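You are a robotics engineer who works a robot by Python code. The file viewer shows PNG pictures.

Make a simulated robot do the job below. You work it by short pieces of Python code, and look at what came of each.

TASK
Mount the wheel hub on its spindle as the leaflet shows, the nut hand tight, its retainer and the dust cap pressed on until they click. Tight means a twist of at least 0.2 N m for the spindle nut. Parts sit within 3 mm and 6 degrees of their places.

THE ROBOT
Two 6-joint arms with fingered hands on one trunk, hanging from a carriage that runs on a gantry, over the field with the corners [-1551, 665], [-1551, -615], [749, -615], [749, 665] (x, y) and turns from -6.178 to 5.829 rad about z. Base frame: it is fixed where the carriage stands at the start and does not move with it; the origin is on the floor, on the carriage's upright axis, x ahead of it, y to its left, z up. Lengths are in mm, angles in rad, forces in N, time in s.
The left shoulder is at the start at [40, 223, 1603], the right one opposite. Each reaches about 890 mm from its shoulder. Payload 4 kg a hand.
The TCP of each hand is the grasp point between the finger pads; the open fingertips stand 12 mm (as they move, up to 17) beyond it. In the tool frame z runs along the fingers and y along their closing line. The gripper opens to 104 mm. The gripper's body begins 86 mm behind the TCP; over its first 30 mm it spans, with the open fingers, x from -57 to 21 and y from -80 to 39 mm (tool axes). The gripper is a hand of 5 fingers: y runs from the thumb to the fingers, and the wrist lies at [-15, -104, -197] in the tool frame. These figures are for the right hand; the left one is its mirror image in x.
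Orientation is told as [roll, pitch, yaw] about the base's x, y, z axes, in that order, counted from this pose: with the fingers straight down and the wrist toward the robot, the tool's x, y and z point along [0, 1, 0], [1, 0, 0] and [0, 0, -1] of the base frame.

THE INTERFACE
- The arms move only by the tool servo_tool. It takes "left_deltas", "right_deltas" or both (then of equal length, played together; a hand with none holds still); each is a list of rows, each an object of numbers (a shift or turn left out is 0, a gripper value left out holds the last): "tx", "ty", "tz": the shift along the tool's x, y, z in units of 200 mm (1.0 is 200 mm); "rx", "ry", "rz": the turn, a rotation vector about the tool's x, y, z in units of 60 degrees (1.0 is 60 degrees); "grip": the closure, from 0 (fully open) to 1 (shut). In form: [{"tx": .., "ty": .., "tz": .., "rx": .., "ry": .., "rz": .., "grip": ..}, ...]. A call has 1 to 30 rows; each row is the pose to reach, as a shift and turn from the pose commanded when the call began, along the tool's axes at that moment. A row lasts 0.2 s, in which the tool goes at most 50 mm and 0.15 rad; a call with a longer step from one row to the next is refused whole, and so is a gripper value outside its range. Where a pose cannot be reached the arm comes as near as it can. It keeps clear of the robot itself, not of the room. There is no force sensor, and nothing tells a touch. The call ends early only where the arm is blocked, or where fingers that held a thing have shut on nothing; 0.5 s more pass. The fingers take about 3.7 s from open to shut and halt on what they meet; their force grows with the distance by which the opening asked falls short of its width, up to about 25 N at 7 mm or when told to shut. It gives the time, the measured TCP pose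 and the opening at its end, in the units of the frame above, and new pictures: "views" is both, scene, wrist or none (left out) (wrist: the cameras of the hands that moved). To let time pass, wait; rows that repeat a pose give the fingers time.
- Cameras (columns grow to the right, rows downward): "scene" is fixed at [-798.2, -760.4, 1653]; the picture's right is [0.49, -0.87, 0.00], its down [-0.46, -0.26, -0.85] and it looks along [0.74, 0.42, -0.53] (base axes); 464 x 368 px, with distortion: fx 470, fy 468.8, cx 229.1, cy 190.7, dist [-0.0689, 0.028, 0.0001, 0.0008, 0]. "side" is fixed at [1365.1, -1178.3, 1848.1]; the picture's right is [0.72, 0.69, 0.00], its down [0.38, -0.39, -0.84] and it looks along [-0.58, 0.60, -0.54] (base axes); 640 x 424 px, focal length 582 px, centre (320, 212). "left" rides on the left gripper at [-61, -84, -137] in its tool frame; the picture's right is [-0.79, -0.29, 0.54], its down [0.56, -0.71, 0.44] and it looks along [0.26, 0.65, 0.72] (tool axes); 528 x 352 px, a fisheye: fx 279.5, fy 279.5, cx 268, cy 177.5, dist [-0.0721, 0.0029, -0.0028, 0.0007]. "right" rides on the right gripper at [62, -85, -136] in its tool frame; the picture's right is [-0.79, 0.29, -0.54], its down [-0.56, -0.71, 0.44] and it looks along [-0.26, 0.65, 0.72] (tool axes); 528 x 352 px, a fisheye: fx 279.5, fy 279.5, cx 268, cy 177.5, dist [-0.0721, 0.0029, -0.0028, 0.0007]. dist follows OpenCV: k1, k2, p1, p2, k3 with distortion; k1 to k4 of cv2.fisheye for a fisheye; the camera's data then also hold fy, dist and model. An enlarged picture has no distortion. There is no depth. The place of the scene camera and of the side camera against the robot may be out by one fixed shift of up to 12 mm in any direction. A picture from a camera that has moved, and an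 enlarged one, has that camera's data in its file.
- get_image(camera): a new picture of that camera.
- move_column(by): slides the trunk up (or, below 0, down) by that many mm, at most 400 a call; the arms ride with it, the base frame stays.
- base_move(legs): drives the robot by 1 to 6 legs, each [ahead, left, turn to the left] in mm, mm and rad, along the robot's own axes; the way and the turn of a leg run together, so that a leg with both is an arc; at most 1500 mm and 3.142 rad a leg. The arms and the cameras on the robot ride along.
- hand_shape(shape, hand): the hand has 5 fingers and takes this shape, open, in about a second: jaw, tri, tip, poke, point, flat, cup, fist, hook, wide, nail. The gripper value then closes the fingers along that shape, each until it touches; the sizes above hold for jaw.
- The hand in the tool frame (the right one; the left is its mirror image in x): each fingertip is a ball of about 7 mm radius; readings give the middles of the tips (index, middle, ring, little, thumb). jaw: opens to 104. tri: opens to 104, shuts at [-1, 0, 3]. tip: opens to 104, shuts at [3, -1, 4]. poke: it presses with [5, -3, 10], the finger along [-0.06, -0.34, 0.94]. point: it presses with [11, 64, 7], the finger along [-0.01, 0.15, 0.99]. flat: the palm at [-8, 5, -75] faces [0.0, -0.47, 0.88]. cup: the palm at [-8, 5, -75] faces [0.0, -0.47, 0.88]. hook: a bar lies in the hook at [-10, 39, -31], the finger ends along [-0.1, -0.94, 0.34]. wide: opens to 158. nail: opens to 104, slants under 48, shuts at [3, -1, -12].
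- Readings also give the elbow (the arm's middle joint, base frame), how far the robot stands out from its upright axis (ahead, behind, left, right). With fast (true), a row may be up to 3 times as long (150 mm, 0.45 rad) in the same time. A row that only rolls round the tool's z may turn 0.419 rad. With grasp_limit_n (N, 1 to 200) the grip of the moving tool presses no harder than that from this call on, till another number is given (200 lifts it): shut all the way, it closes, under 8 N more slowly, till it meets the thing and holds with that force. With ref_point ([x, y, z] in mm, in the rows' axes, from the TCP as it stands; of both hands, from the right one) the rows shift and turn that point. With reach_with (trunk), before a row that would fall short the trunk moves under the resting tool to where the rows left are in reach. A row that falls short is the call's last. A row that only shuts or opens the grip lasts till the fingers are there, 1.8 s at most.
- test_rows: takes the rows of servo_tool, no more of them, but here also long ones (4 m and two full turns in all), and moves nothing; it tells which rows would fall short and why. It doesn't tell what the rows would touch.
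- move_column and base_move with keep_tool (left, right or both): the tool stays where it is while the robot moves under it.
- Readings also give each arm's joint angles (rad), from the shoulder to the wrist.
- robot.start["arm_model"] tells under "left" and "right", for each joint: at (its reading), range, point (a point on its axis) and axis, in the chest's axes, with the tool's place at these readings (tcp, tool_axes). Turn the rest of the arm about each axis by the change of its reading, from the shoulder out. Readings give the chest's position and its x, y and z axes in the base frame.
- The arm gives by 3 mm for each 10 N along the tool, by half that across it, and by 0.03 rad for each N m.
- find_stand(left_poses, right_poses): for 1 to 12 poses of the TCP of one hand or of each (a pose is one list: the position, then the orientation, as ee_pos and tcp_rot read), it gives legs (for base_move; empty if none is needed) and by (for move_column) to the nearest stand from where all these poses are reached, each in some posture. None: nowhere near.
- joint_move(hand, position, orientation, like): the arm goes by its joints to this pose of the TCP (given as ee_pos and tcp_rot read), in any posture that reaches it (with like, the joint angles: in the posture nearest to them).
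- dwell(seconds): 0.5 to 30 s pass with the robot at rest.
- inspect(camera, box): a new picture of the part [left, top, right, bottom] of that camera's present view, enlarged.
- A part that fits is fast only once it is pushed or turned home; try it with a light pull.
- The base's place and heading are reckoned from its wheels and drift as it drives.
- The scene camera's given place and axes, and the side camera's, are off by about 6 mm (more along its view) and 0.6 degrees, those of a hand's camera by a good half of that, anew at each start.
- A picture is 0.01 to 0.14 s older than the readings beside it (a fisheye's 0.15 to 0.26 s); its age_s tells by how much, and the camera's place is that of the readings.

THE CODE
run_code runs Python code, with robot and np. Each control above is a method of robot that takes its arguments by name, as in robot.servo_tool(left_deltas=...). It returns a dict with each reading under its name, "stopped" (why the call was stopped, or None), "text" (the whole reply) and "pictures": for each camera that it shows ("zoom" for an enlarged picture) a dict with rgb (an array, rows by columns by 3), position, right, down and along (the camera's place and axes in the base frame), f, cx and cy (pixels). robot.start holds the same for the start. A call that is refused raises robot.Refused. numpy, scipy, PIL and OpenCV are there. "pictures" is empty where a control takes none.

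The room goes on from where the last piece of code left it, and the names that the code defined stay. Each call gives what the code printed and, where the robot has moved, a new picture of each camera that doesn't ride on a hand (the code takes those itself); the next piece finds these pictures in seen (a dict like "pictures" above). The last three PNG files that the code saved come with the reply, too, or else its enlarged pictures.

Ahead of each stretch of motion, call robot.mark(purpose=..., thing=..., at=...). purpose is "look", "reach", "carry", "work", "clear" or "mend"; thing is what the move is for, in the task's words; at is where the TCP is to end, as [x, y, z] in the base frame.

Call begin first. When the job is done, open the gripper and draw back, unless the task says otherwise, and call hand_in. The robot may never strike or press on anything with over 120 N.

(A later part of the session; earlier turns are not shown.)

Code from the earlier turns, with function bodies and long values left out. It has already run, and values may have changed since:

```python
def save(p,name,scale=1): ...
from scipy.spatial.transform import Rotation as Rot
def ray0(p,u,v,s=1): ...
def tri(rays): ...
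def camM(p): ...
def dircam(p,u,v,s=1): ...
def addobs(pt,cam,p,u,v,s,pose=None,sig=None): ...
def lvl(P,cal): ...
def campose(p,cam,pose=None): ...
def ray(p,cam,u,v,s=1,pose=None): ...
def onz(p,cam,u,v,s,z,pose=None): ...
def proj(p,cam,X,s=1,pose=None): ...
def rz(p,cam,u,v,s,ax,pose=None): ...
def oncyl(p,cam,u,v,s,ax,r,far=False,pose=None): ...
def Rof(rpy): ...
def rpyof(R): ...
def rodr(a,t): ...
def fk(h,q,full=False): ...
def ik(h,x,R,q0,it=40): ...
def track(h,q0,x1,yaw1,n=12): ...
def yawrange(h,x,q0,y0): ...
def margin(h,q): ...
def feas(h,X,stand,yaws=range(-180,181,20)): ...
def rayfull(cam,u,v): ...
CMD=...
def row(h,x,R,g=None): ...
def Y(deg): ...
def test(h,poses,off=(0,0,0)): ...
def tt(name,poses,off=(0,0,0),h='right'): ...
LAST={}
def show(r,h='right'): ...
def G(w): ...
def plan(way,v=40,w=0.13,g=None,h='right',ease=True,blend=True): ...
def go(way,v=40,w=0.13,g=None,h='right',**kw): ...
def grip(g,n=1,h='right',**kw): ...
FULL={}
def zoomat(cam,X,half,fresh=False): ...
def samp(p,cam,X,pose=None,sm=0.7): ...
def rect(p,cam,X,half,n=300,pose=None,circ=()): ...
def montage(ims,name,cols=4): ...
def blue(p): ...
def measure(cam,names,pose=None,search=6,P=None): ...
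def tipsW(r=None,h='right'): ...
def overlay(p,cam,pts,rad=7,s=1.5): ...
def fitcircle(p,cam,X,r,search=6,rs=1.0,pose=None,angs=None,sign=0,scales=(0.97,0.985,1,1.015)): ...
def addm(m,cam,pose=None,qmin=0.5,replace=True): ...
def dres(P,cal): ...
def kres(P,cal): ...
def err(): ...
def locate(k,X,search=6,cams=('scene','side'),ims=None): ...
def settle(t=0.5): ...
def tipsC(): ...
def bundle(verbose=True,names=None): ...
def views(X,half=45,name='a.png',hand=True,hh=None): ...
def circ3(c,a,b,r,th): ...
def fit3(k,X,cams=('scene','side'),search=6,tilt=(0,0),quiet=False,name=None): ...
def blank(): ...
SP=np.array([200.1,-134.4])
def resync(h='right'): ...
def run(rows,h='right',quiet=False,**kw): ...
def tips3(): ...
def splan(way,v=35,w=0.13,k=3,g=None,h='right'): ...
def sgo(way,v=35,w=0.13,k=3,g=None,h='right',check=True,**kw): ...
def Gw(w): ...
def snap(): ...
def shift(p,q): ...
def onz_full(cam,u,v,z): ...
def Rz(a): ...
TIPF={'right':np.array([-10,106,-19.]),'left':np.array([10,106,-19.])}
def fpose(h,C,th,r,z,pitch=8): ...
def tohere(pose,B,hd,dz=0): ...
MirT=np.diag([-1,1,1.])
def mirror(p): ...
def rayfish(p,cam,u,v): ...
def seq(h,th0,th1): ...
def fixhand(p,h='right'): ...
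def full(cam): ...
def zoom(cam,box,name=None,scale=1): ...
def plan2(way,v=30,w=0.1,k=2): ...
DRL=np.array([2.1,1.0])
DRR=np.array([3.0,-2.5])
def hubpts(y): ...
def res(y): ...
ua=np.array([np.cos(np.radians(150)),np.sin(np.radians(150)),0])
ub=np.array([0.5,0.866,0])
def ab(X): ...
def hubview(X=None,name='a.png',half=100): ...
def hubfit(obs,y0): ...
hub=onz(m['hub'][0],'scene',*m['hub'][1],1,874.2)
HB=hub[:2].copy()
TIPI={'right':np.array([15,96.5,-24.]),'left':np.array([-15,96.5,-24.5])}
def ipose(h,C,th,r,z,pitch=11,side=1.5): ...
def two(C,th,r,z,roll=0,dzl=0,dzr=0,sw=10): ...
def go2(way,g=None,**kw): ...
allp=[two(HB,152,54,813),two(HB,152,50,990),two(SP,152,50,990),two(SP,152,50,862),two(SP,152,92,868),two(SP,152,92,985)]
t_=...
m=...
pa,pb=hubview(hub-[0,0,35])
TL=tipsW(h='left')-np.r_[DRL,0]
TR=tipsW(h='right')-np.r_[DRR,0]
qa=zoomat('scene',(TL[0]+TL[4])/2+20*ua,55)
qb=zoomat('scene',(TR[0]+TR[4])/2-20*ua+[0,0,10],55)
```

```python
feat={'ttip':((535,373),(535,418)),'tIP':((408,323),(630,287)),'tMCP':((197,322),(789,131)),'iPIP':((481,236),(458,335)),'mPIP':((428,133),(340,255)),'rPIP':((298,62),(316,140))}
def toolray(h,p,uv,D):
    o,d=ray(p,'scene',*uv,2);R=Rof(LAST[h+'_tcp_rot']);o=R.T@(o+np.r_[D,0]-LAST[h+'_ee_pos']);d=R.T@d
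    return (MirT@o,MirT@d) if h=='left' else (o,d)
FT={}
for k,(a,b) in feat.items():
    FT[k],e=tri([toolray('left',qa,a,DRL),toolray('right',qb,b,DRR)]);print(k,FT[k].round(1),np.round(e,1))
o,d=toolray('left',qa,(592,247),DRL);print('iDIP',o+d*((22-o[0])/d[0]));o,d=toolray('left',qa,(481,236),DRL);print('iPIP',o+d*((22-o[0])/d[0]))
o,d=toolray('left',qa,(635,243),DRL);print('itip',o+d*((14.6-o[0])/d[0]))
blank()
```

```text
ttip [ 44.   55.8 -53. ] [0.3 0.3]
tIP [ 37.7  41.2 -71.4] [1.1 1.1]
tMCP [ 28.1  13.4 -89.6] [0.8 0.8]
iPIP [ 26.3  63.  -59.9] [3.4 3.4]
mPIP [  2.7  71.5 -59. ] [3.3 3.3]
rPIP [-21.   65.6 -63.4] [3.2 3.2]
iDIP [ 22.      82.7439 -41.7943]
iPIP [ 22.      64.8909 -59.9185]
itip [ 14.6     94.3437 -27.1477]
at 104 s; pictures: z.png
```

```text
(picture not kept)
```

```python
m,i=measure('scene',['hub'],P={'hub':hub},search=8);hub=onz(m['hub'][0],'scene',*m['hub'][1],1,874.2);HB_old=HB.copy();HB=hub[:2].copy()
for uv in[(334,125),(194,190),(245,295),(426,291),(474,184)]:
    q=onz(pa,'scene',*uv,1.4,864.2)-hub;print(round(np.degrees(np.arctan2(q[1],q[0]))%72,1),end=' ')
ht=np.array([0,0.882,0.471]);nt=np.array([0,-0.471,0.882])
def uR(th,s,flip=180,h='right'):
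    u=-np.array([np.cos(np.radians(th)),np.sin(np.radians(th)),0]);s_=np.radians(s)
    hw=u*np.cos(s_)-np.array([0,0,np.sin(s_)]);nw=-(u*np.sin(s_)+np.array([0,0,np.cos(s_)]))
    R=np.stack([np.cross(hw,nw),hw,nw],1)@np.stack([np.cross(ht,nt),ht,nt],1).T
    U,_,V=np.linalg.svd(R)
    return Rot.from_rotvec(hw*np.radians(flip)*(1 if h=='right' else -1)).as_matrix()@U@V
def up(C,th,r,z,s=34,flip=180,roll=0,dzl=0,dzr=0):
    out=[]
    for h,D,t,dz in(('left',DRL,th,dzl),('right',DRR,th-180,dzr)):
        R=uR(t,s,flip,h);tip=np.r_[np.array(C)+D+r*np.array([np.cos(np.radians(t)),np.sin(np.radians(t))]),z+dz];out.append((tip-R@TIPF[h],R))
    a=np.array([np.cos(np.radians(th)),np.sin(np.radians(th)),0]);M=Rot.from_rotvec(a*np.radians(roll)).as_matrix();o=np.r_[np.array(C)+(DRL+DRR)/2,z+15]
    return tuple((o+M@(x-o),M@R) for x,R in out)
print('thumb z at mid flip',(uR(-20,25,90)@[1,0,0]).round(2))
def test2(allp,dz=0):
    t_=robot.test_rows(left_deltas=[row('left',p[0][0]-[0,0,dz],p[0][1]) for p in allp],right_deltas=[row('right',p[1][0]-[0,0,dz],p[1][1]) for p in allp])['text'];print([l[:170] for l in t_.split('\n') if 'fingertips' not in l])
def qtrack(allp,dz=0):
    cp=np.array(LAST['chest position'])+[0,0,dz];A=np.array(LAST['chest axes'])
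    for j,h in enumerate(('left','right')):
        q=np.array(LAST[h+'_joint angles']);Q=[]
        for p in allp:
            q,e,sv=ik(h,A@(p[j][0]-cp),A@p[j][1],q);Q.append(np.r_[q,e,sv])
        Q=np.array(Q);print('   ',h,Q.min(0).round(2),Q.max(0).round(2))
for th0,th1,dz in[(168,162,0),(168,162,-30),(160,162,-30),(168,162,-50)]:
    allp=[two(HB_old,152,95,825)]+[up(HB,160,105,860+30*np.sin(np.radians(f)),17+17*f/180,f) for f in range(0,181,30)]+[up(HB,th0,85,810),up(HB,th0,46,808),up(HB,th0,46,990),up(SP,th1,46,990),up(SP,th1,46,858),up(SP,th1,90,860),up(SP,th1,95,985)]
    print(th0,th1,dz);test2(allp,dz);qtrack(allp,dz)
blank()
```

```text
scene hub [-2.26 -6.64  0.  ] 22.69 1.0
30.8 30.7 30.6 30.5 30.9 thumb z at mid flip [-0.4   0.14  0.91]
168 162 0
['left hand would fall short: row 9, 10, 11, 12, 13, 14, 15 (row 9: joint 6 at its end (1 is at the shoulder); short by 19.0 mm and 1.885 rad; another posture of the arm re', 'right hand would fall short: row 13, 14 (row 13: the arm is stretched; short by 22.0 mm and 0.0 rad; another posture of the arm reaches the last pose; with reach_with the']
    left [-0.66  0.03  0.    0.88  1.13 -1.82 -2.06  0.    0.18] [ 0.15  0.43  0.    1.97  1.87 -1.17  1.57  0.    0.39]
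    right [-0.35  0.03  0.    0.55  0.88 -1.89 -1.95  0.    0.06] [ 0.35  0.38  0.    1.86  1.76 -1.02  1.49  0.15  0.47]
168 162 -30
['left hand would fall short: row 9, 10, 11, 12, 13, 14, 15 (row 9: joint 6 at its end (1 is at the shoulder); short by 18.0 mm and 1.833 rad; another posture of the arm re', 'right hand would fall short: row 14 (row 14: the arm is stretched; short by 12.0 mm and 0.0 rad; another posture of the arm reaches the last pose; with reach_with the rob']
    left [-0.71  0.03  0.    1.14  1.16 -1.81 -1.94  0.    0.26] [ 0.05  0.5   0.    2.08  1.89 -1.11  1.67  0.    0.41]
    right [-0.42  0.04  0.    0.03 -0.79 -1.94 -2.78  0.    0.02] [ 2.97  0.86  0.    1.97  1.74 -0.11  1.58  4.9   0.49]
160 162 -30
['right hand would fall short: row 14 (row 14: the arm is stretched; short by 12.0 mm and 0.0 rad; another posture of the arm reaches the last pose; with reach_with the rob']
    left [-0.59  0.03  0.    1.07  1.16 -1.81 -1.94  0.    0.24] [ 0.05  0.48  0.    2.03  1.86 -1.22  1.67  0.    0.41]
    right [-0.49  0.06  0.    0.03 -0.79 -1.94 -2.78  0.    0.02] [ 2.97  0.86  0.    2.05  1.74 -0.11  1.56  4.9   0.45]
168 162 -50
['left hand would fall short: row 9, 10, 11, 12, 13, 14, 15 (row 9: joint 6 at its end (1 is at the shoulder); short by 18.0 mm and 1.78 rad; another posture of the arm rea']
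    left [-0.74  0.03  0.    1.27  1.17 -1.81 -1.87  0.    0.3 ] [ 0.    0.55  0.    2.15  1.91 -1.05  1.73  0.    0.43]
    right [-0.46  0.04  0.    0.75  0.91 -1.96 -1.81  0.    0.13] [ 0.33  0.45  0.    2.05  1.86 -1.09  1.64  0.    0.47]
at 104 s; pictures: scene, side, z.png
```

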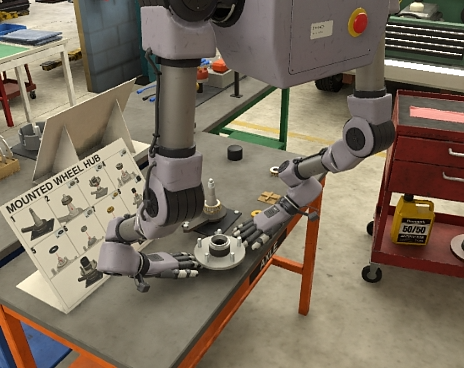

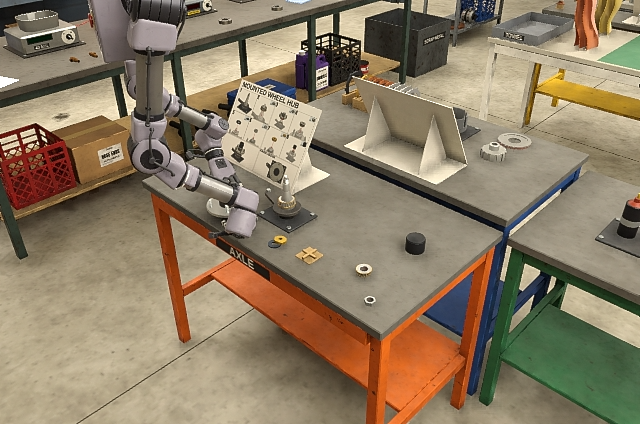

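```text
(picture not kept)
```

```python
nl=np.array([0,-264,138.]);nl/=np.linalg.norm(nl)
for r_,z_ in((46,858),(88,860),(88,985),(46,990)):
    x,R=up(SP,159,r_,z_)[0];print('left camera, thumb to leaflet',[round((x+R@q-[0,-24,800])@nl) for q in([-62,-85,-136],[-41,56,-47],[15,-104,-197])])
TH0,TH1=171,159
robot.mark(purpose='mend',thing='wheel hub',at=up(HB,TH0,46,808)[1][0].tolist())
def fl(f): return up(HB,160+(TH0-160)*f/180,105-12*f/180,862+22*np.sin(np.radians(f))+10*f/180,17+17*f/180,f)
r=go2([(two(HB_old,152,64,811),8),(two(HB_old,152,98,815),20)]+[(fl(f),30) for f in(15,45,75,105)],w=0.14,k=1)
r=go2([(fl(f),30) for f in(130,155,180)],w=0.14,k=1)
r=robot.move_column(by=-45);LAST.update(r)
for h in CMD: CMD[h][0]=CMD[h][0]+[0,0,-45]
settle();show(LAST,'left');print(LAST['left_fingertips']);print(LAST['right_fingertips'])
m,i=measure('scene',['hub'],P={'hub':hub},search=8)
test2([up(HB,TH0,46,808),up(HB,TH0,46,990),up(SP,TH1,46,990),up(SP,TH1,46,858),up(SP,TH1,88,860),up(SP,TH1,90,985)])
TL=tipsW(h='left')-np.r_[DRL,0];TR=tipsW(h='right')-np.r_[DRR,0]
q1=zoomat('scene',TL[1],42);q2=zoomat('side',TL[1],42);q3=zoomat('scene',TR[1],42);q4=zoomat('side',TR[1],42)
montage([overlay(q1,'scene',TL,s=1),overlay(q2,'side',TL,s=1)],'a.png');montage([overlay(q3,'scene',TR,s=1),overlay(q4,'side',TR,s=1)],'b.png')
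```

```text
left camera, thumb to leaflet [41, 66, 80]
left camera, thumb to leaflet [29, 54, 67]
left camera, thumb to leaflet [87, 112, 125]
left camera, thumb to leaflet [102, 127, 141]
t 107.8 stopped None | pos [-123.2 -271.9  952.7] rpy(deg) [-89.   30.7  18.1] w 96.1 | err [-2.  -0.   1.3] [ 0.21  0.25 -0.36] | q [-0.3   0.34  0.    1.38  1.49 -1.71 -0.14] chest [5.0, -453.8, 1534.1]
t 107.8 stopped None | pos [ 191.5 -348.6  951.8] rpy(deg) [ 89.4  30.4 134.8] w 0.1 | err [-1.6  2.5  0.4] [0.07 0.17 0.19] | q [-0.01  0.07  0.    1.18  1.06 -1.99 -0.21] chest [5.0, -453.8, 1534.1]
t 110.5 stopped None | pos [ -72.9 -219.2  976. ] rpy(deg) [179.5  62.1  -9.5] w 96.1 | err [-0.2  0.9  1.4] [-0.23  0.04 -0.02] | q [-0.47  0.37  0.    1.38  1.96 -1.34  0.95] chest [5.1, -453.7, 1534.1]
t 110.5 stopped None | pos [ 176.5 -261.7  974.4] rpy(deg) [-179.9   61.9  171. ] w 0.1 | err [-0.2  1.2 -0.2] [-0.03  0.23 -0.1 ] | q [-0.06  0.13  0.    1.17  1.43 -1.77  1.06] chest [5.1, -453.7, 1534.1]
t 112.2 stopped None | pos [ 176.4 -260.9  930.1] rpy(deg) [179.9  61.9 171. ] w 0.1 | err [-0.3  2.   0.5] [0.08 0.21 0.05] | q [-0.06  0.13  0.    1.17  1.43 -1.77  1.06] chest [4.5, -453.1, 1488.8]
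t 112.2 stopped None | pos [ -72.5 -219.   930.3] rpy(deg) [179.6  62.1  -9.5] w 96.1 | err [0.2 1.1 0.7] [-0.18 -0.02 -0.12] | q [-0.47  0.37  0.    1.38  1.96 -1.34  0.95] chest [4.5, -453.1, 1488.8]
[[-15.1, 95.7, -23.6], [9.6, 106.2, -19.2], [35.0, 97.2, -24.0], [59.3, 72.7, -32.1], [-41.0, 55.6, -47.1]]
[[14.9, 93.4, -20.8], [-10.4, 107.9, -20.5], [-35.0, 96.7, -22.9], [-59.4, 76.3, -37.7], [40.4, 56.6, -47.1]]
scene hub [ 0.1  -0.19  0.  ] 22.7 1.0
['every row is in reach']
at 112 s; pictures: scene, side, a.png, b.png
```

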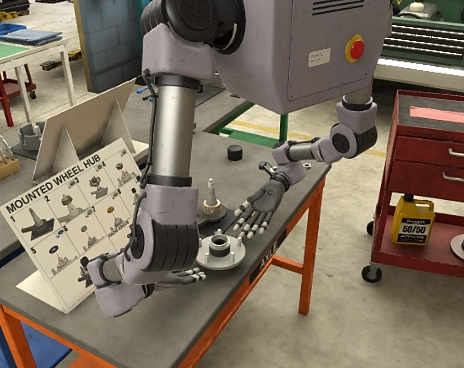

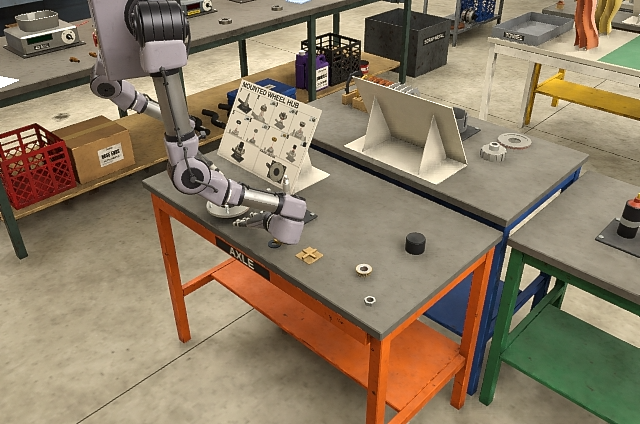

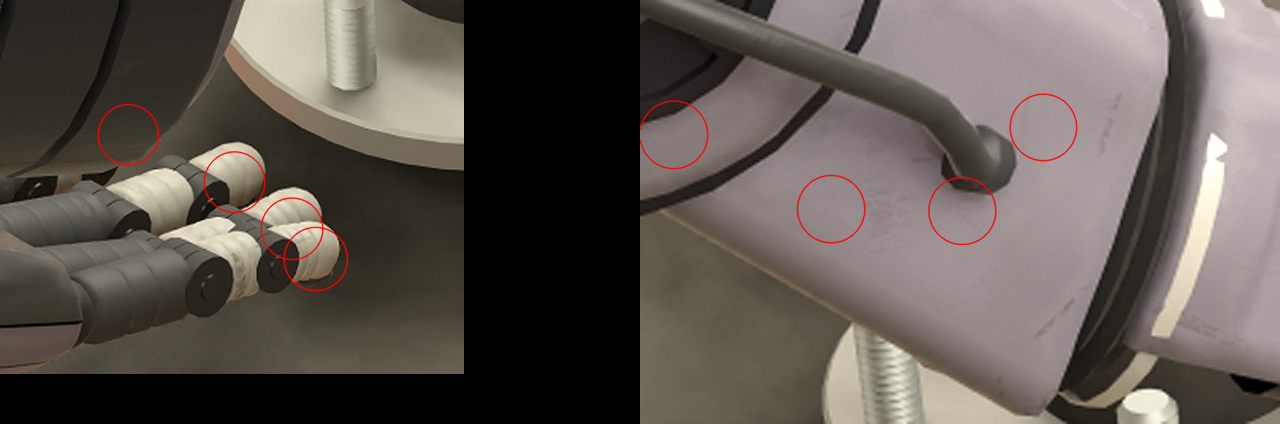

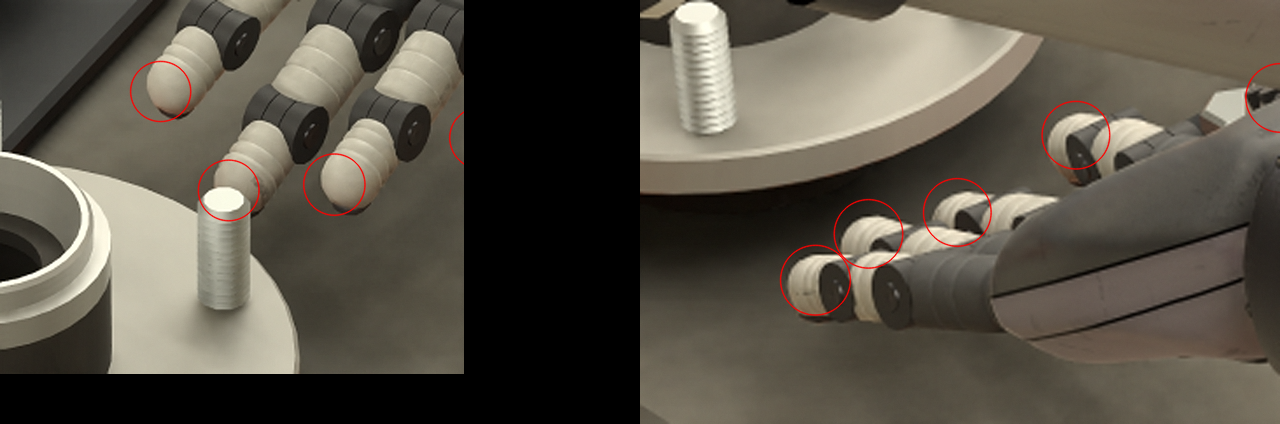

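```python
DRR=np.array([0.1,-2.6]);DRL=np.array([0.3,-1.0]);TH1=161
r=robot.hand_shape(shape='flat',hand='right');print(r['right_fingertips'])
DZ=dict(dzl=-2.0,dzr=-0.6)
robot.mark(purpose='reach',thing='wheel hub',at=up(HB,TH0,46,809)[1][0].tolist())
r=go2([(up(HB,TH0,84,809.5,**DZ),12),(up(HB,TH0,46,809.5,**DZ),10)],k=1.5)
print(LAST['left_fingertips'][:3]);print(LAST['right_fingertips'][:3])
m,i=measure('scene',['hub'],P={'hub':hub},search=8)
pa,pb=hubview(hub-[0,0,35])
montage([full('left')['rgb'],full('right')['rgb']],'b.png')
```

```text
[[14.9, 93.4, -20.8], [-10.4, 107.9, -20.5], [-35.0, 96.7, -22.9], [-59.4, 76.3, -37.7], [40.4, 56.6, -47.1]]
t 115.2 stopped None | pos [ -28.2 -228.1  911.1] rpy(deg) [179.6  62.1  -9.5] w 96.1 | err [-0.1  1.3  1. ] [-0.18 -0.02 -0.12] | q [-0.41  0.25  0.    1.32  1.84 -1.34  0.94] chest [4.7, -453.1, 1488.7]
t 115.2 stopped None | pos [ 127.8 -255.2  911.9] rpy(deg) [179.9  62.1 171. ] w 0.1 | err [0.4 0.5 0.4] [0.05 0.04 0.05] | q [-0.06  0.03  0.    1.11  1.33 -1.72  1.01] chest [4.7, -453.1, 1488.7]
[[-15.1, 95.7, -23.6], [9.6, 106.2, -19.2], [35.0, 97.2, -24.0]]
[[15.3, 95.4, -23.5], [-9.3, 106.0, -19.8], [-35.0, 96.7, -22.9]]
scene hub [ 0.1  -0.19  0.  ] 22.7 0.79
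at 115 s; pictures: scene, side, a.png, b.png
```

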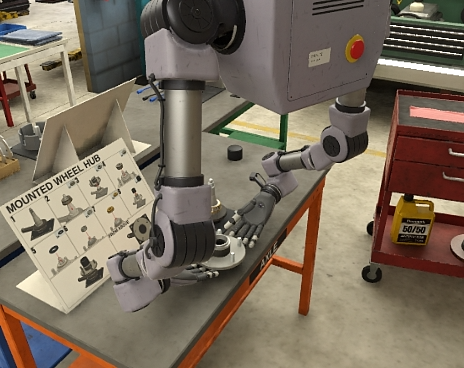

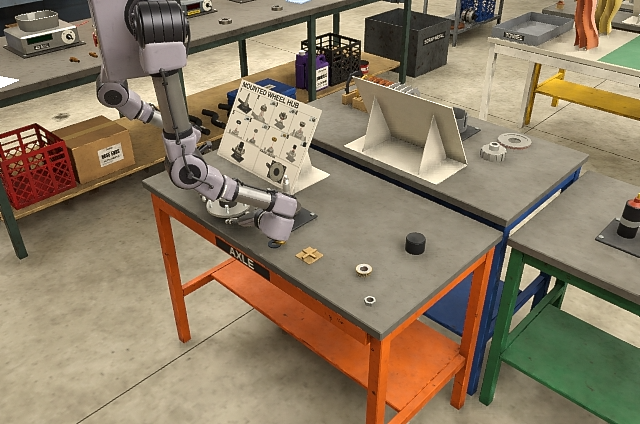

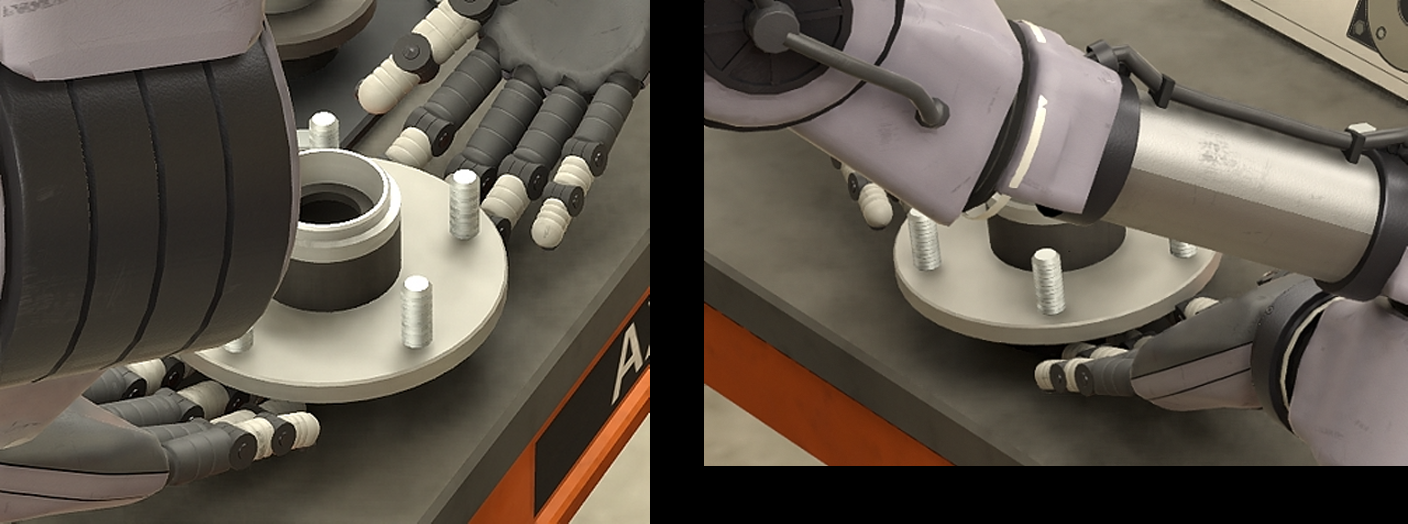

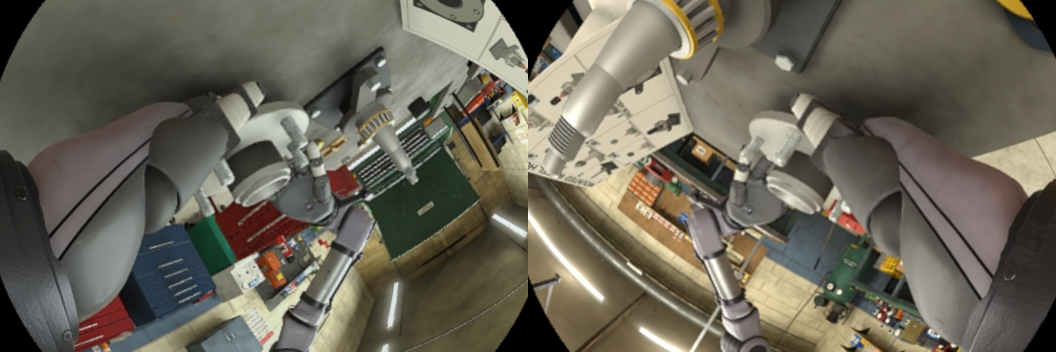

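```python
robot.mark(purpose='carry',thing='wheel hub',at=up(SP,TH1,46,860)[1][0].tolist())
r=go2([(up(HB,TH0,45.5,825,**DZ),4)],k=1.5);settle()
print(LAST['left_fingertips'][:3]);print(LAST['right_fingertips'][:3]);show(LAST,'left')
fit3('hub',hub+[0,0,4],('scene',),search=10);m,i=measure('scene',['hub'],P={'hub':hub},search=12)
pa,pb=hubview(hub-[0,0,35])
```

```text
t 116.9 stopped None | pos [ -29.8 -230.6  923.8] rpy(deg) [179.7  62.7  -9.2] w 0.2 | err [-2.2 -1.1 -1.8] [-0.03  0.59  0.01] | q [-0.46  0.26  0.    1.42  1.83 -1.31  0.99] chest [4.4, -453.4, 1488.7]
t 116.9 stopped None | pos [ 127.  -255.5  924.9] rpy(deg) [179.5  62.5 170.6] w 0.1 | err [ 0.1  0.1 -2.1] [ 0.16 -0.44  0.01] | q [-0.1   0.03  0.    1.23  1.34 -1.73  1.07] chest [4.4, -453.4, 1488.7]
t 117.4 stopped None | pos [ 127.  -255.8  924.7] rpy(deg) [179.7  62.7 170.6] w 96.0 | err [ 0.1 -0.2 -2.3] [ 0.05 -0.6  -0.09] | q [-0.1   0.03  0.    1.23  1.34 -1.73  1.08] chest [4.5, -453.4, 1488.7]
[[-15.9, 95.7, -23.8], [10.3, 104.4, -18.3], [34.7, 98.6, -25.3]]
[[15.2, 95.2, -24.2], [-9.1, 105.1, -17.8], [-34.9, 98.0, -25.4]]
t 117.4 stopped None | pos [ -29.8 -230.6  923.6] rpy(deg) [-180.    62.9   -9.1] w 95.9 | err [-2.2 -1.1 -2. ] [ 0.13  0.74 -0.14] | q [-0.46  0.27  0.    1.42  1.83 -1.31  0.99] chest [4.5, -453.4, 1488.7]
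hub ('scene',) centre [  45.64 -254.63  881.69] tilt(deg about x,y) [ 3.5 -0.6] q 0.59 | in tool [-11.77  77.64  49.88]
scene hub [4.8  0.12 0.  ] 22.82 0.56
at 117 s; pictures: scene, side, a.png
```

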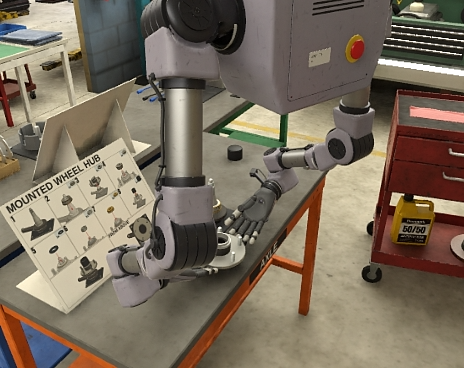

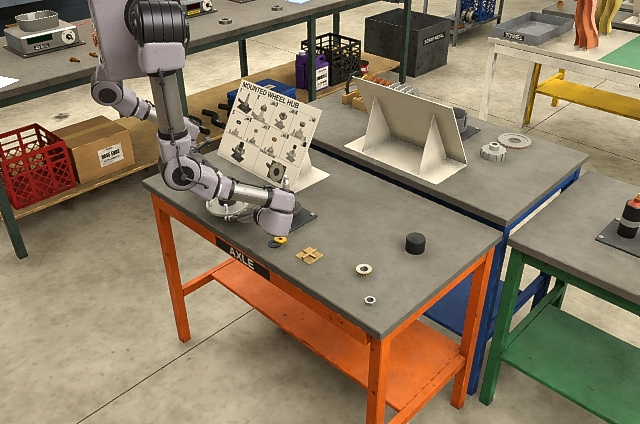

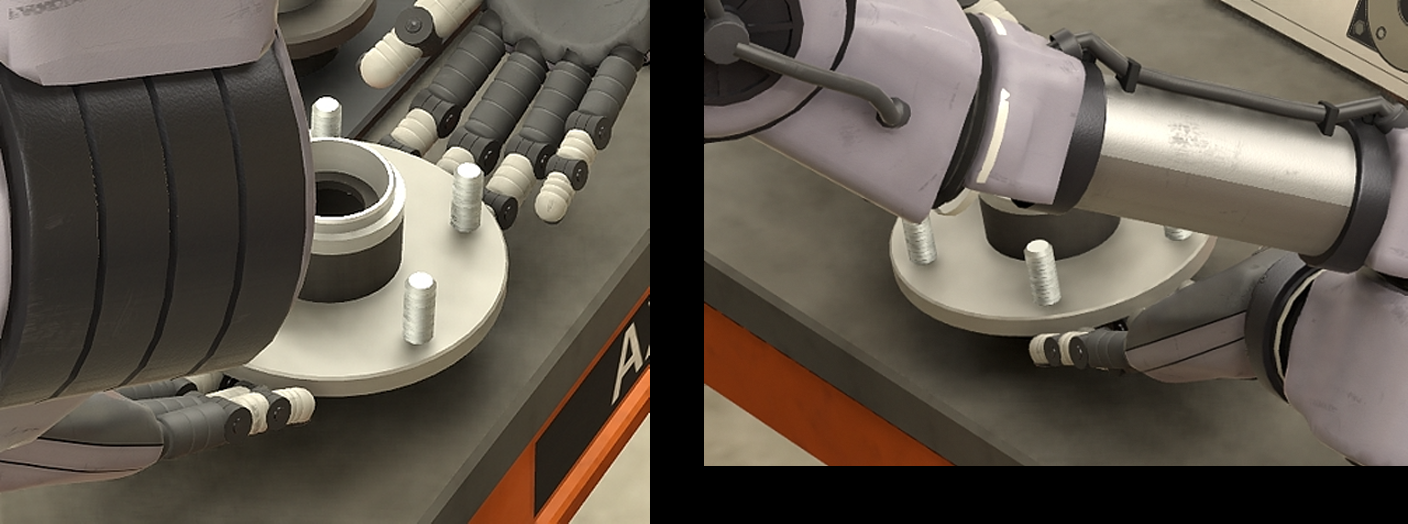

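```python
t,Rm=hubfit([(pa,'scene',1.4,0,(326,103)),(pa,'scene',1.4,4,(468,170)),(pa,'scene',1.4,3,(421,280)),(pb,'side',1.1,4,(1038-704,247))],np.r_[46,-254,880,0.06,0,30])
r=go2([(up(HB,TH0,45.5,840,roll=3.5,**DZ),5)],k=1.5);settle()
print(LAST['left_fingertips'][:3]);print(LAST['right_fingertips'][:3]);show(LAST,'left')
pa,pb=hubview(hub-[0,0,20])
montage([zoomat(h,hub+[0,0,0],75,True)['rgb'] for h in('left','right')],'b.png')
```

```text
[  46.503 -254.271  881.719    0.079    0.001   31.227] res 0.9 tilt 4.5 axis(al,lat) -0.04 -0.067
t 118.9 stopped None | pos [ -30.1 -224.1  937.9] rpy(deg) [172.6  62.7 -15.9] w 0.0 | err [-3.3  0.2 -1.9] [ 0.22  0.75 -0.31] | q [-0.48  0.28  0.    1.5   1.83 -1.3   1.11] chest [4.5, -453.5, 1488.7]
t 118.9 stopped None | pos [ 128.5 -250.3  939.8] rpy(deg) [-172.8   62.7  177.6] w 0.1 | err [ 0.8  0.1 -1.4] [ 0.08 -0.78  0.2 ] | q [-0.13  0.03  0.    1.32  1.34 -1.75  1.2 ] chest [4.5, -453.5, 1488.7]
t 119.5 stopped None | pos [ 129.2 -251.2  938.7] rpy(deg) [-172.5   62.8  177.3] w 0.1 | err [ 1.5 -0.8 -2.5] [-0.06 -0.89 -0.28] | q [-0.13  0.03  0.    1.32  1.34 -1.75  1.2 ] chest [4.5, -453.4, 1488.7]
[[-14.5, 96.1, -24.8], [10.3, 105.2, -20.0], [35.0, 99.1, -25.1]]
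[[15.4, 94.6, -20.4], [-10.0, 106.1, -18.2], [-35.0, 95.5, -22.3]]
t 119.5 stopped None | pos [ -31.  -224.2  937.5] rpy(deg) [172.7  63.  -15.8] w 0.0 | err [-4.2  0.1 -2.3] [ 0.36  1.06 -0.36] | q [-0.48  0.28  0.    1.5   1.82 -1.3   1.11] chest [4.5, -453.4, 1488.7]
at 120 s; pictures: scene, side, a.png, b.png
```

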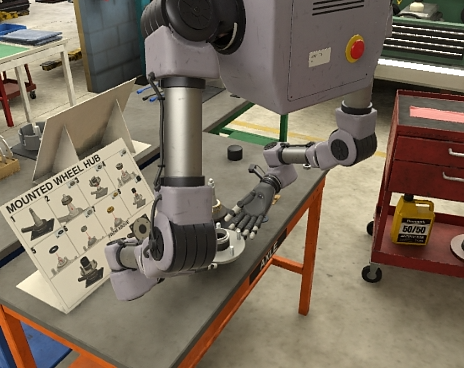

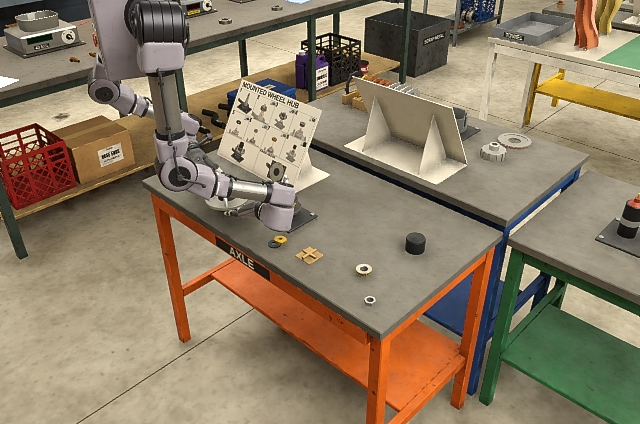

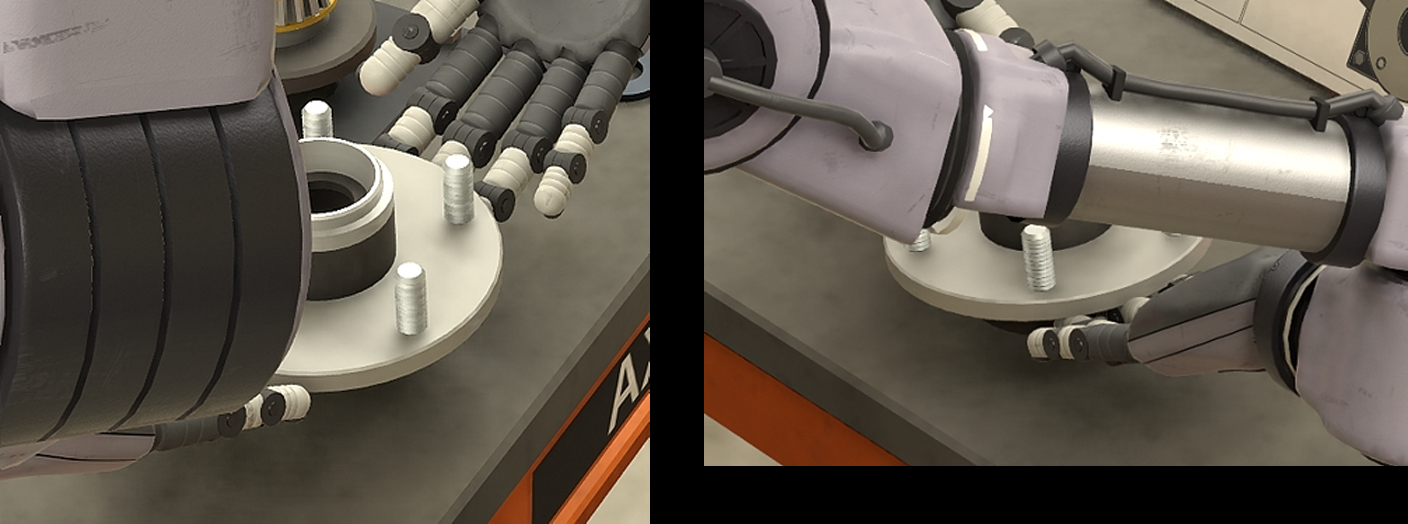

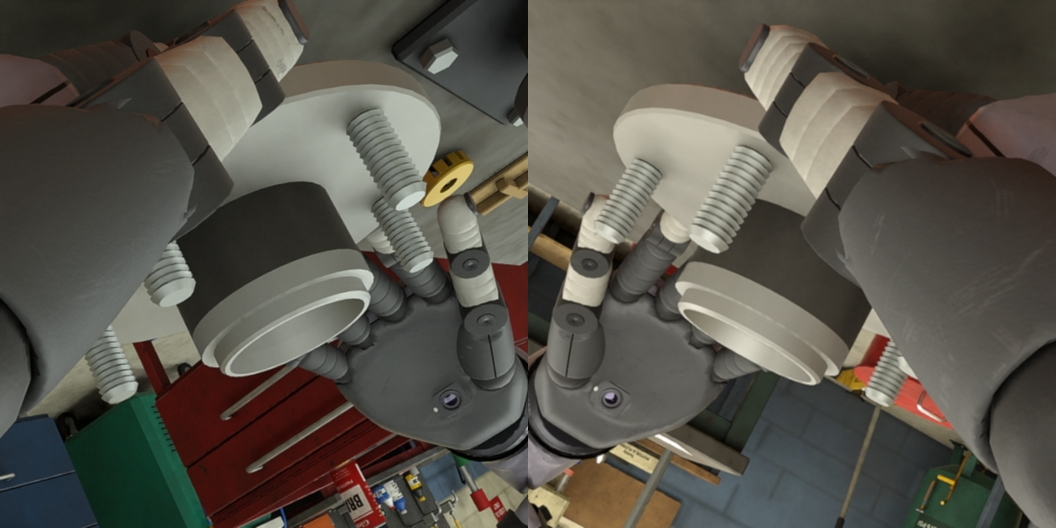

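```python
t,Rm=hubfit([(pa,'scene',1.4,0,(316,107)),(pa,'scene',1.4,4,(457,161)),(pa,'scene',1.4,3,(409,270)),(pb,'side',1.1,4,(1035-704,230))],np.r_[46,-254,895,0.0,0,30])
fit3('hub',t,('scene',))
def insertion():
    for h,D in(('left',DRL),('right',DRR)):
        T_=tipsW(h=h)-np.r_[D,0];q=(T_-(t-46*Rm[:,2]))@Rm;print(h,'r',np.hypot(q[:3,0],q[:3,1]).round(1),'z',q[:3,2].round(1),'ang',np.degrees(np.arctan2(q[:3,1],q[:3,0])).round(0))
insertion()
TR=tipsW(h='right')-np.r_[DRR,0]
montage([overlay(zoomat('scene',TR[1]+[20,0,0],50),'scene',TR,s=1.3),overlay(zoomat('side',TR[1]+[10,0,0],50),'side',TR,s=1.1)],'a.png')
```

```text
[  43.981 -250.197  897.751   -0.013   -0.028   30.953] res 1.0 tilt 1.8 axis(al,lat) 0.031 -0.003
hub ('scene',) centre [  47.34 -248.37  894.64] tilt(deg about x,y) [-1. -2.] q 0.53 | in tool [-7.75 78.98 48.38]
left r [63.8 51.  63.6] z [ -9.9 -14.9 -10.3] ang [118. 141. 164.]
right r [62.8 49.9 63.7] z [ -8.9 -16.6  -8. ] ang [-16. -41. -63.]
at 120 s; pictures: a.png
```

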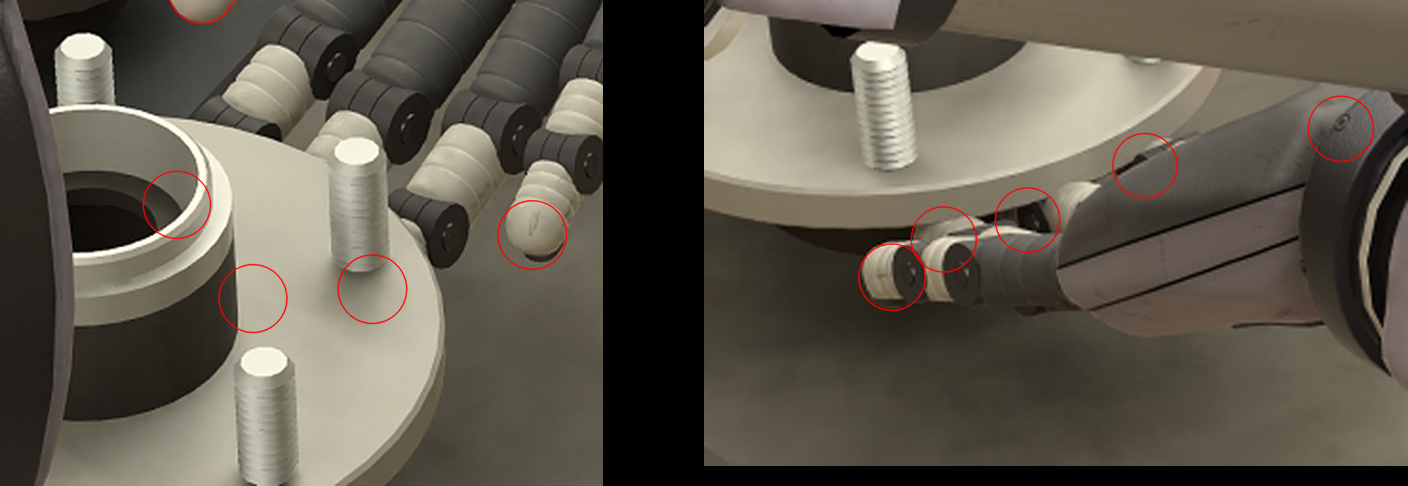

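```python
DZ=dict(dzl=0.0,dzr=-1.6)
r=go2([(up(HB,TH0,41,848,roll=3.5,**DZ),3)],k=1.5)
print(LAST['left_fingertips'][:3]);print(LAST['right_fingertips'][:3])
pa,pb=hubview(hub-[0,0,12])
```

```text
t 121.3 stopped None | pos [ -25.  -224.3  947.1] rpy(deg) [172.3  63.3 -16.2] w 95.9 | err [-2.7  0.6 -2.6] [ 0.25  1.33 -0.35] | q [-0.51  0.29  0.    1.57  1.81 -1.28  1.15] chest [4.5, -453.4, 1488.7]
t 121.3 stopped None | pos [ 124.4 -249.4  945.6] rpy(deg) [-172.8   63.3  177.4] w 0.1 | err [ 1.1  0.3 -2.6] [ 0.05 -1.41  0.09] | q [-0.15  0.02  0.    1.36  1.33 -1.75  1.23] chest [4.5, -453.4, 1488.7]
[[-15.5, 94.3, -24.0], [10.4, 106.4, -18.4], [35.1, 94.8, -22.5]]
[[15.4, 97.3, -25.6], [-9.9, 105.8, -20.1], [-34.6, 97.7, -24.8]]
at 121 s; pictures: scene, side, a.png
```

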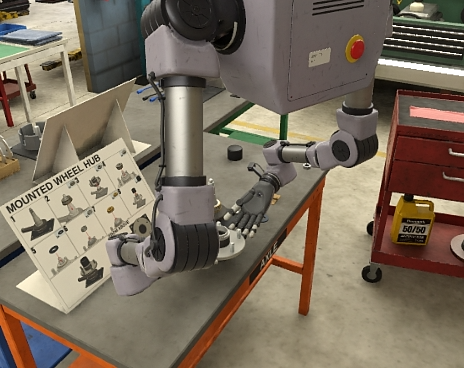

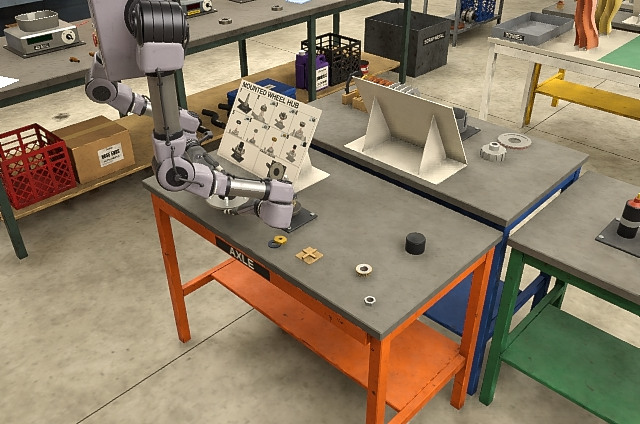

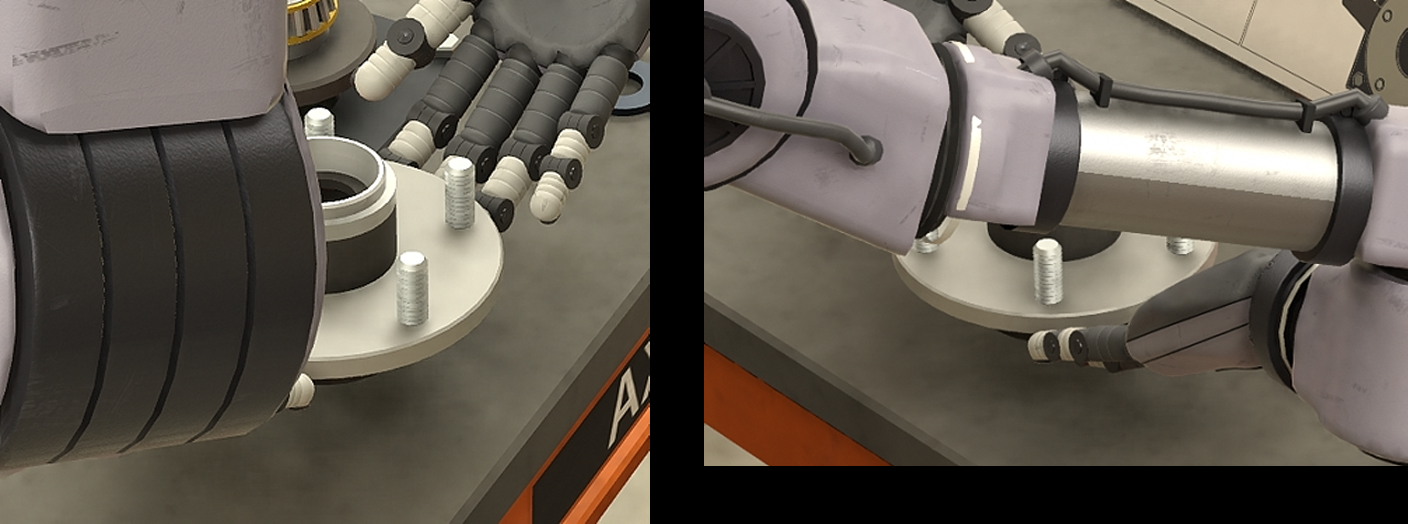

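```python
t,Rm=hubfit([(pa,'scene',1.4,0,(319,115)),(pa,'scene',1.4,4,(458,163)),(pa,'scene',1.4,3,(412,259)),(pb,'side',1.1,4,(1047-704,245))],np.r_[46,-254,905,0.0,0,30])
insertion()
rr_=[np.hypot(*((tipsW(h=h)-np.r_[D,0]-(t-46*Rm[:,2]))@Rm)[[0,2],:2].T) for h,D in(('left',DRL),('right',DRR))]
assert np.max(rr_)<64.5
K_=dict(roll=3.5,**DZ)
r=go2([(up(HB,TH0,41,930,**K_),18),(up(HB+0.25*(SP-HB),TH0-2.5,41,980,**K_),18),(up(SP,TH1,41,978,**K_),18)],k=3)
print(LAST['left_fingertips'][:3]);print(LAST['right_fingertips'][:3])
pa,pb=hubview(np.r_[SP,985])
ph=zoomat('scene',np.r_[SP,1035],40);ph2=zoomat('side',np.r_[SP,1035],40)
montage([zoomat(h,np.r_[SP,975],85,True)['rgb'] for h in('left','right')],'b.png')
```

```text
[  48.746 -248.66   902.633   -0.047    0.049   31.105] res 1.2 tilt 3.9 axis(al,lat) -0.02 0.065
left r [60.1 43.6 58.5] z [ -6.4 -14.1  -5.7] ang [114. 140. 165.]
right r [62.  47.6 60. ] z [ -6.6 -12.1  -6.5] ang [-15. -39. -63.]
t 125.8 stopped None | pos [ 132.8  -98.5 1077.6] rpy(deg) [172.3  63.  -25.9] w 95.9 | err [-2.8 -1.6 -2.1] [ 0.38  1.   -0.14] | q [-0.12  0.04  0.    1.78  1.43 -1.52  1.74] chest [5.0, -455.4, 1489.1]
t 125.8 stopped None | pos [ 275.7 -147.3 1074.4] rpy(deg) [-172.9   63.   167.8] w 0.1 | err [ 0.8 -0.7 -3.8] [-0.06 -1.08  0.51] | q [ 0.04  0.32  0.    1.56  1.71 -1.67  1.64] chest [5.0, -455.4, 1489.1]
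[[-15.4, 95.3, -24.1], [10.4, 106.4, -18.4], [35.1, 97.0, -23.9]]
[[15.6, 96.3, -24.4], [-9.9, 105.9, -19.6], [-34.9, 96.4, -24.3]]
at 126 s; pictures: scene, side, a.png, b.png
```

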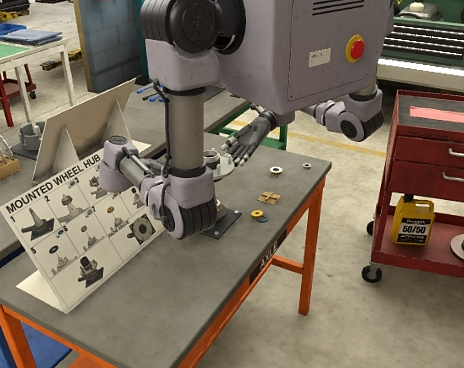

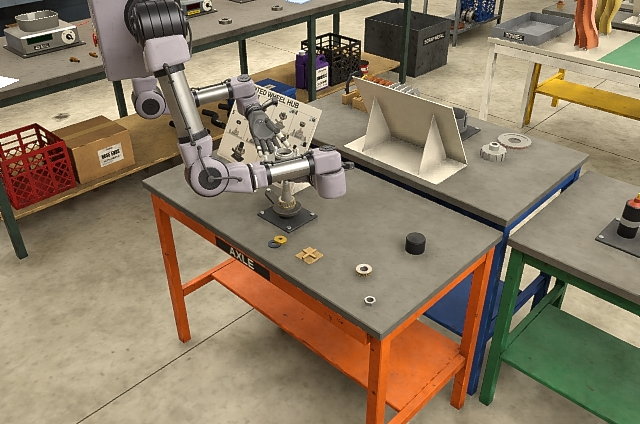

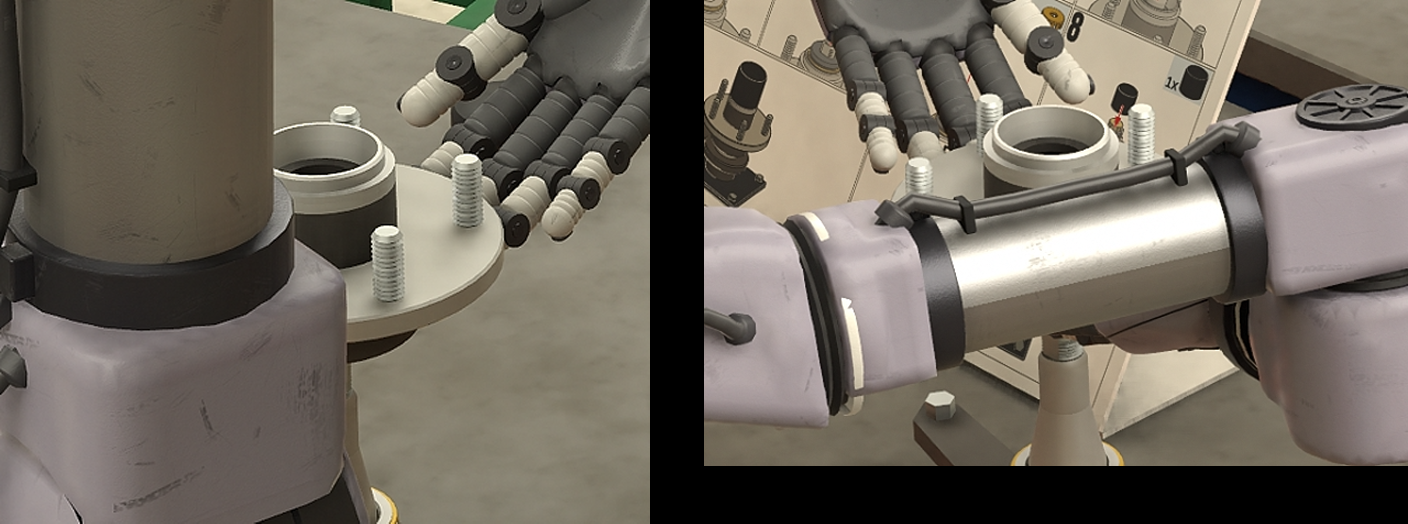

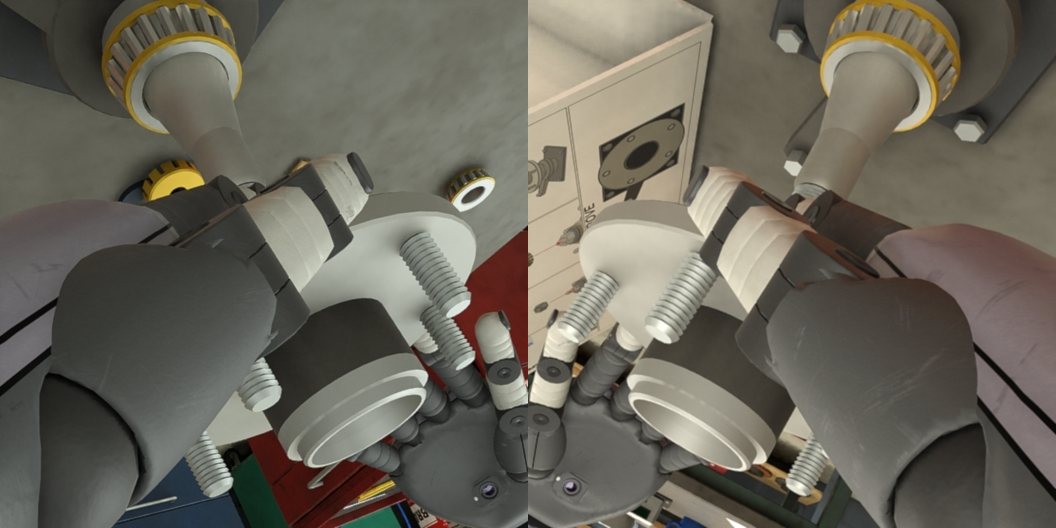

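```python
t,Rm=hubfit([(pa,'scene',1.4,0,(344,113)),(pa,'scene',1.4,4,(466,160)),(pa,'scene',1.4,3,(387,232)),(pb,'side',1.1,-1,(1050-704,130)),(pb,'side',1.1,2,(990-704,99)),(pb,'side',1.1,1,(1141-704,110)),(pb,'side',1.1,3,(919-704,163))],np.r_[SP,1035,0.0,0,21])
insertion()
def rigid(t,Rm,ztop,gain=0.8,xy=None):
    """both hand poses that take the hub (top t, axes Rm) upright onto the spindle axis with its top at ztop"""
    rv=np.cross(Rm[:,2],[0,0,1])*gain;M=Rot.from_rotvec(rv).as_matrix();c0=t-30*Rm[:,2];c1=np.r_[SP if xy is None else xy,ztop-30]
    return tuple((c1+M@(CMD[h][0]-c0),M@CMD[h][1]) for h in('left','right'))
assert np.linalg.norm(t[:2]-SP)<10
r=go2([(rigid(t,Rm,1005),12),(rigid(t,Rm,975),12),(rigid(t,Rm,952),8)],k=2)
print(LAST['left_fingertips'][:3]);print(LAST['right_fingertips'][:3])
pa,pb=hubview(np.r_[SP,915])
montage([zoomat(h,np.r_[SP,915],85,True)['rgb'] for h in('left','right')],'b.png')
```

```text
[ 198.252 -133.976 1033.732   -0.034    0.024   21.365] res 1.2 tilt 2.4 axis(al,lat) -0.003 0.041
left r [57.5 41.8 57.2] z [ -6.4 -13.1  -6.8] ang [114. 141. 166.]
right r [61.8 47.1 60.3] z [ -9.3 -15.4  -8.6] ang [-14. -38. -63.]
t 128.3 stopped None | pos [133.5 -99.6 995.2] rpy(deg) [176.2  62.9 -22.7] w 95.9 | err [-3.2 -1.2 -2.6] [ 0.39  1.25 -0.36] | q [-0.03  0.03  0.    1.43  1.44 -1.48  1.44] chest [5.0, -455.2, 1489.1]
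t 128.3 stopped None | pos [ 276.2 -149.5  994.1] rpy(deg) [-176.    63.5  165. ] w 95.7 | err [ 0.1 -1.4 -3.5] [-0.44 -0.89  0.39] | q [ 0.14  0.24  0.    1.18  1.59 -1.7   1.33] chest [5.0, -455.2, 1489.1]
[[-14.9, 95.8, -24.0], [10.4, 106.4, -18.4], [35.7, 97.7, -23.7]]
[[14.7, 95.5, -24.1], [-9.8, 106.7, -19.6], [-35.5, 97.1, -22.5]]
at 128 s; pictures: scene, side, a.png, b.png
```

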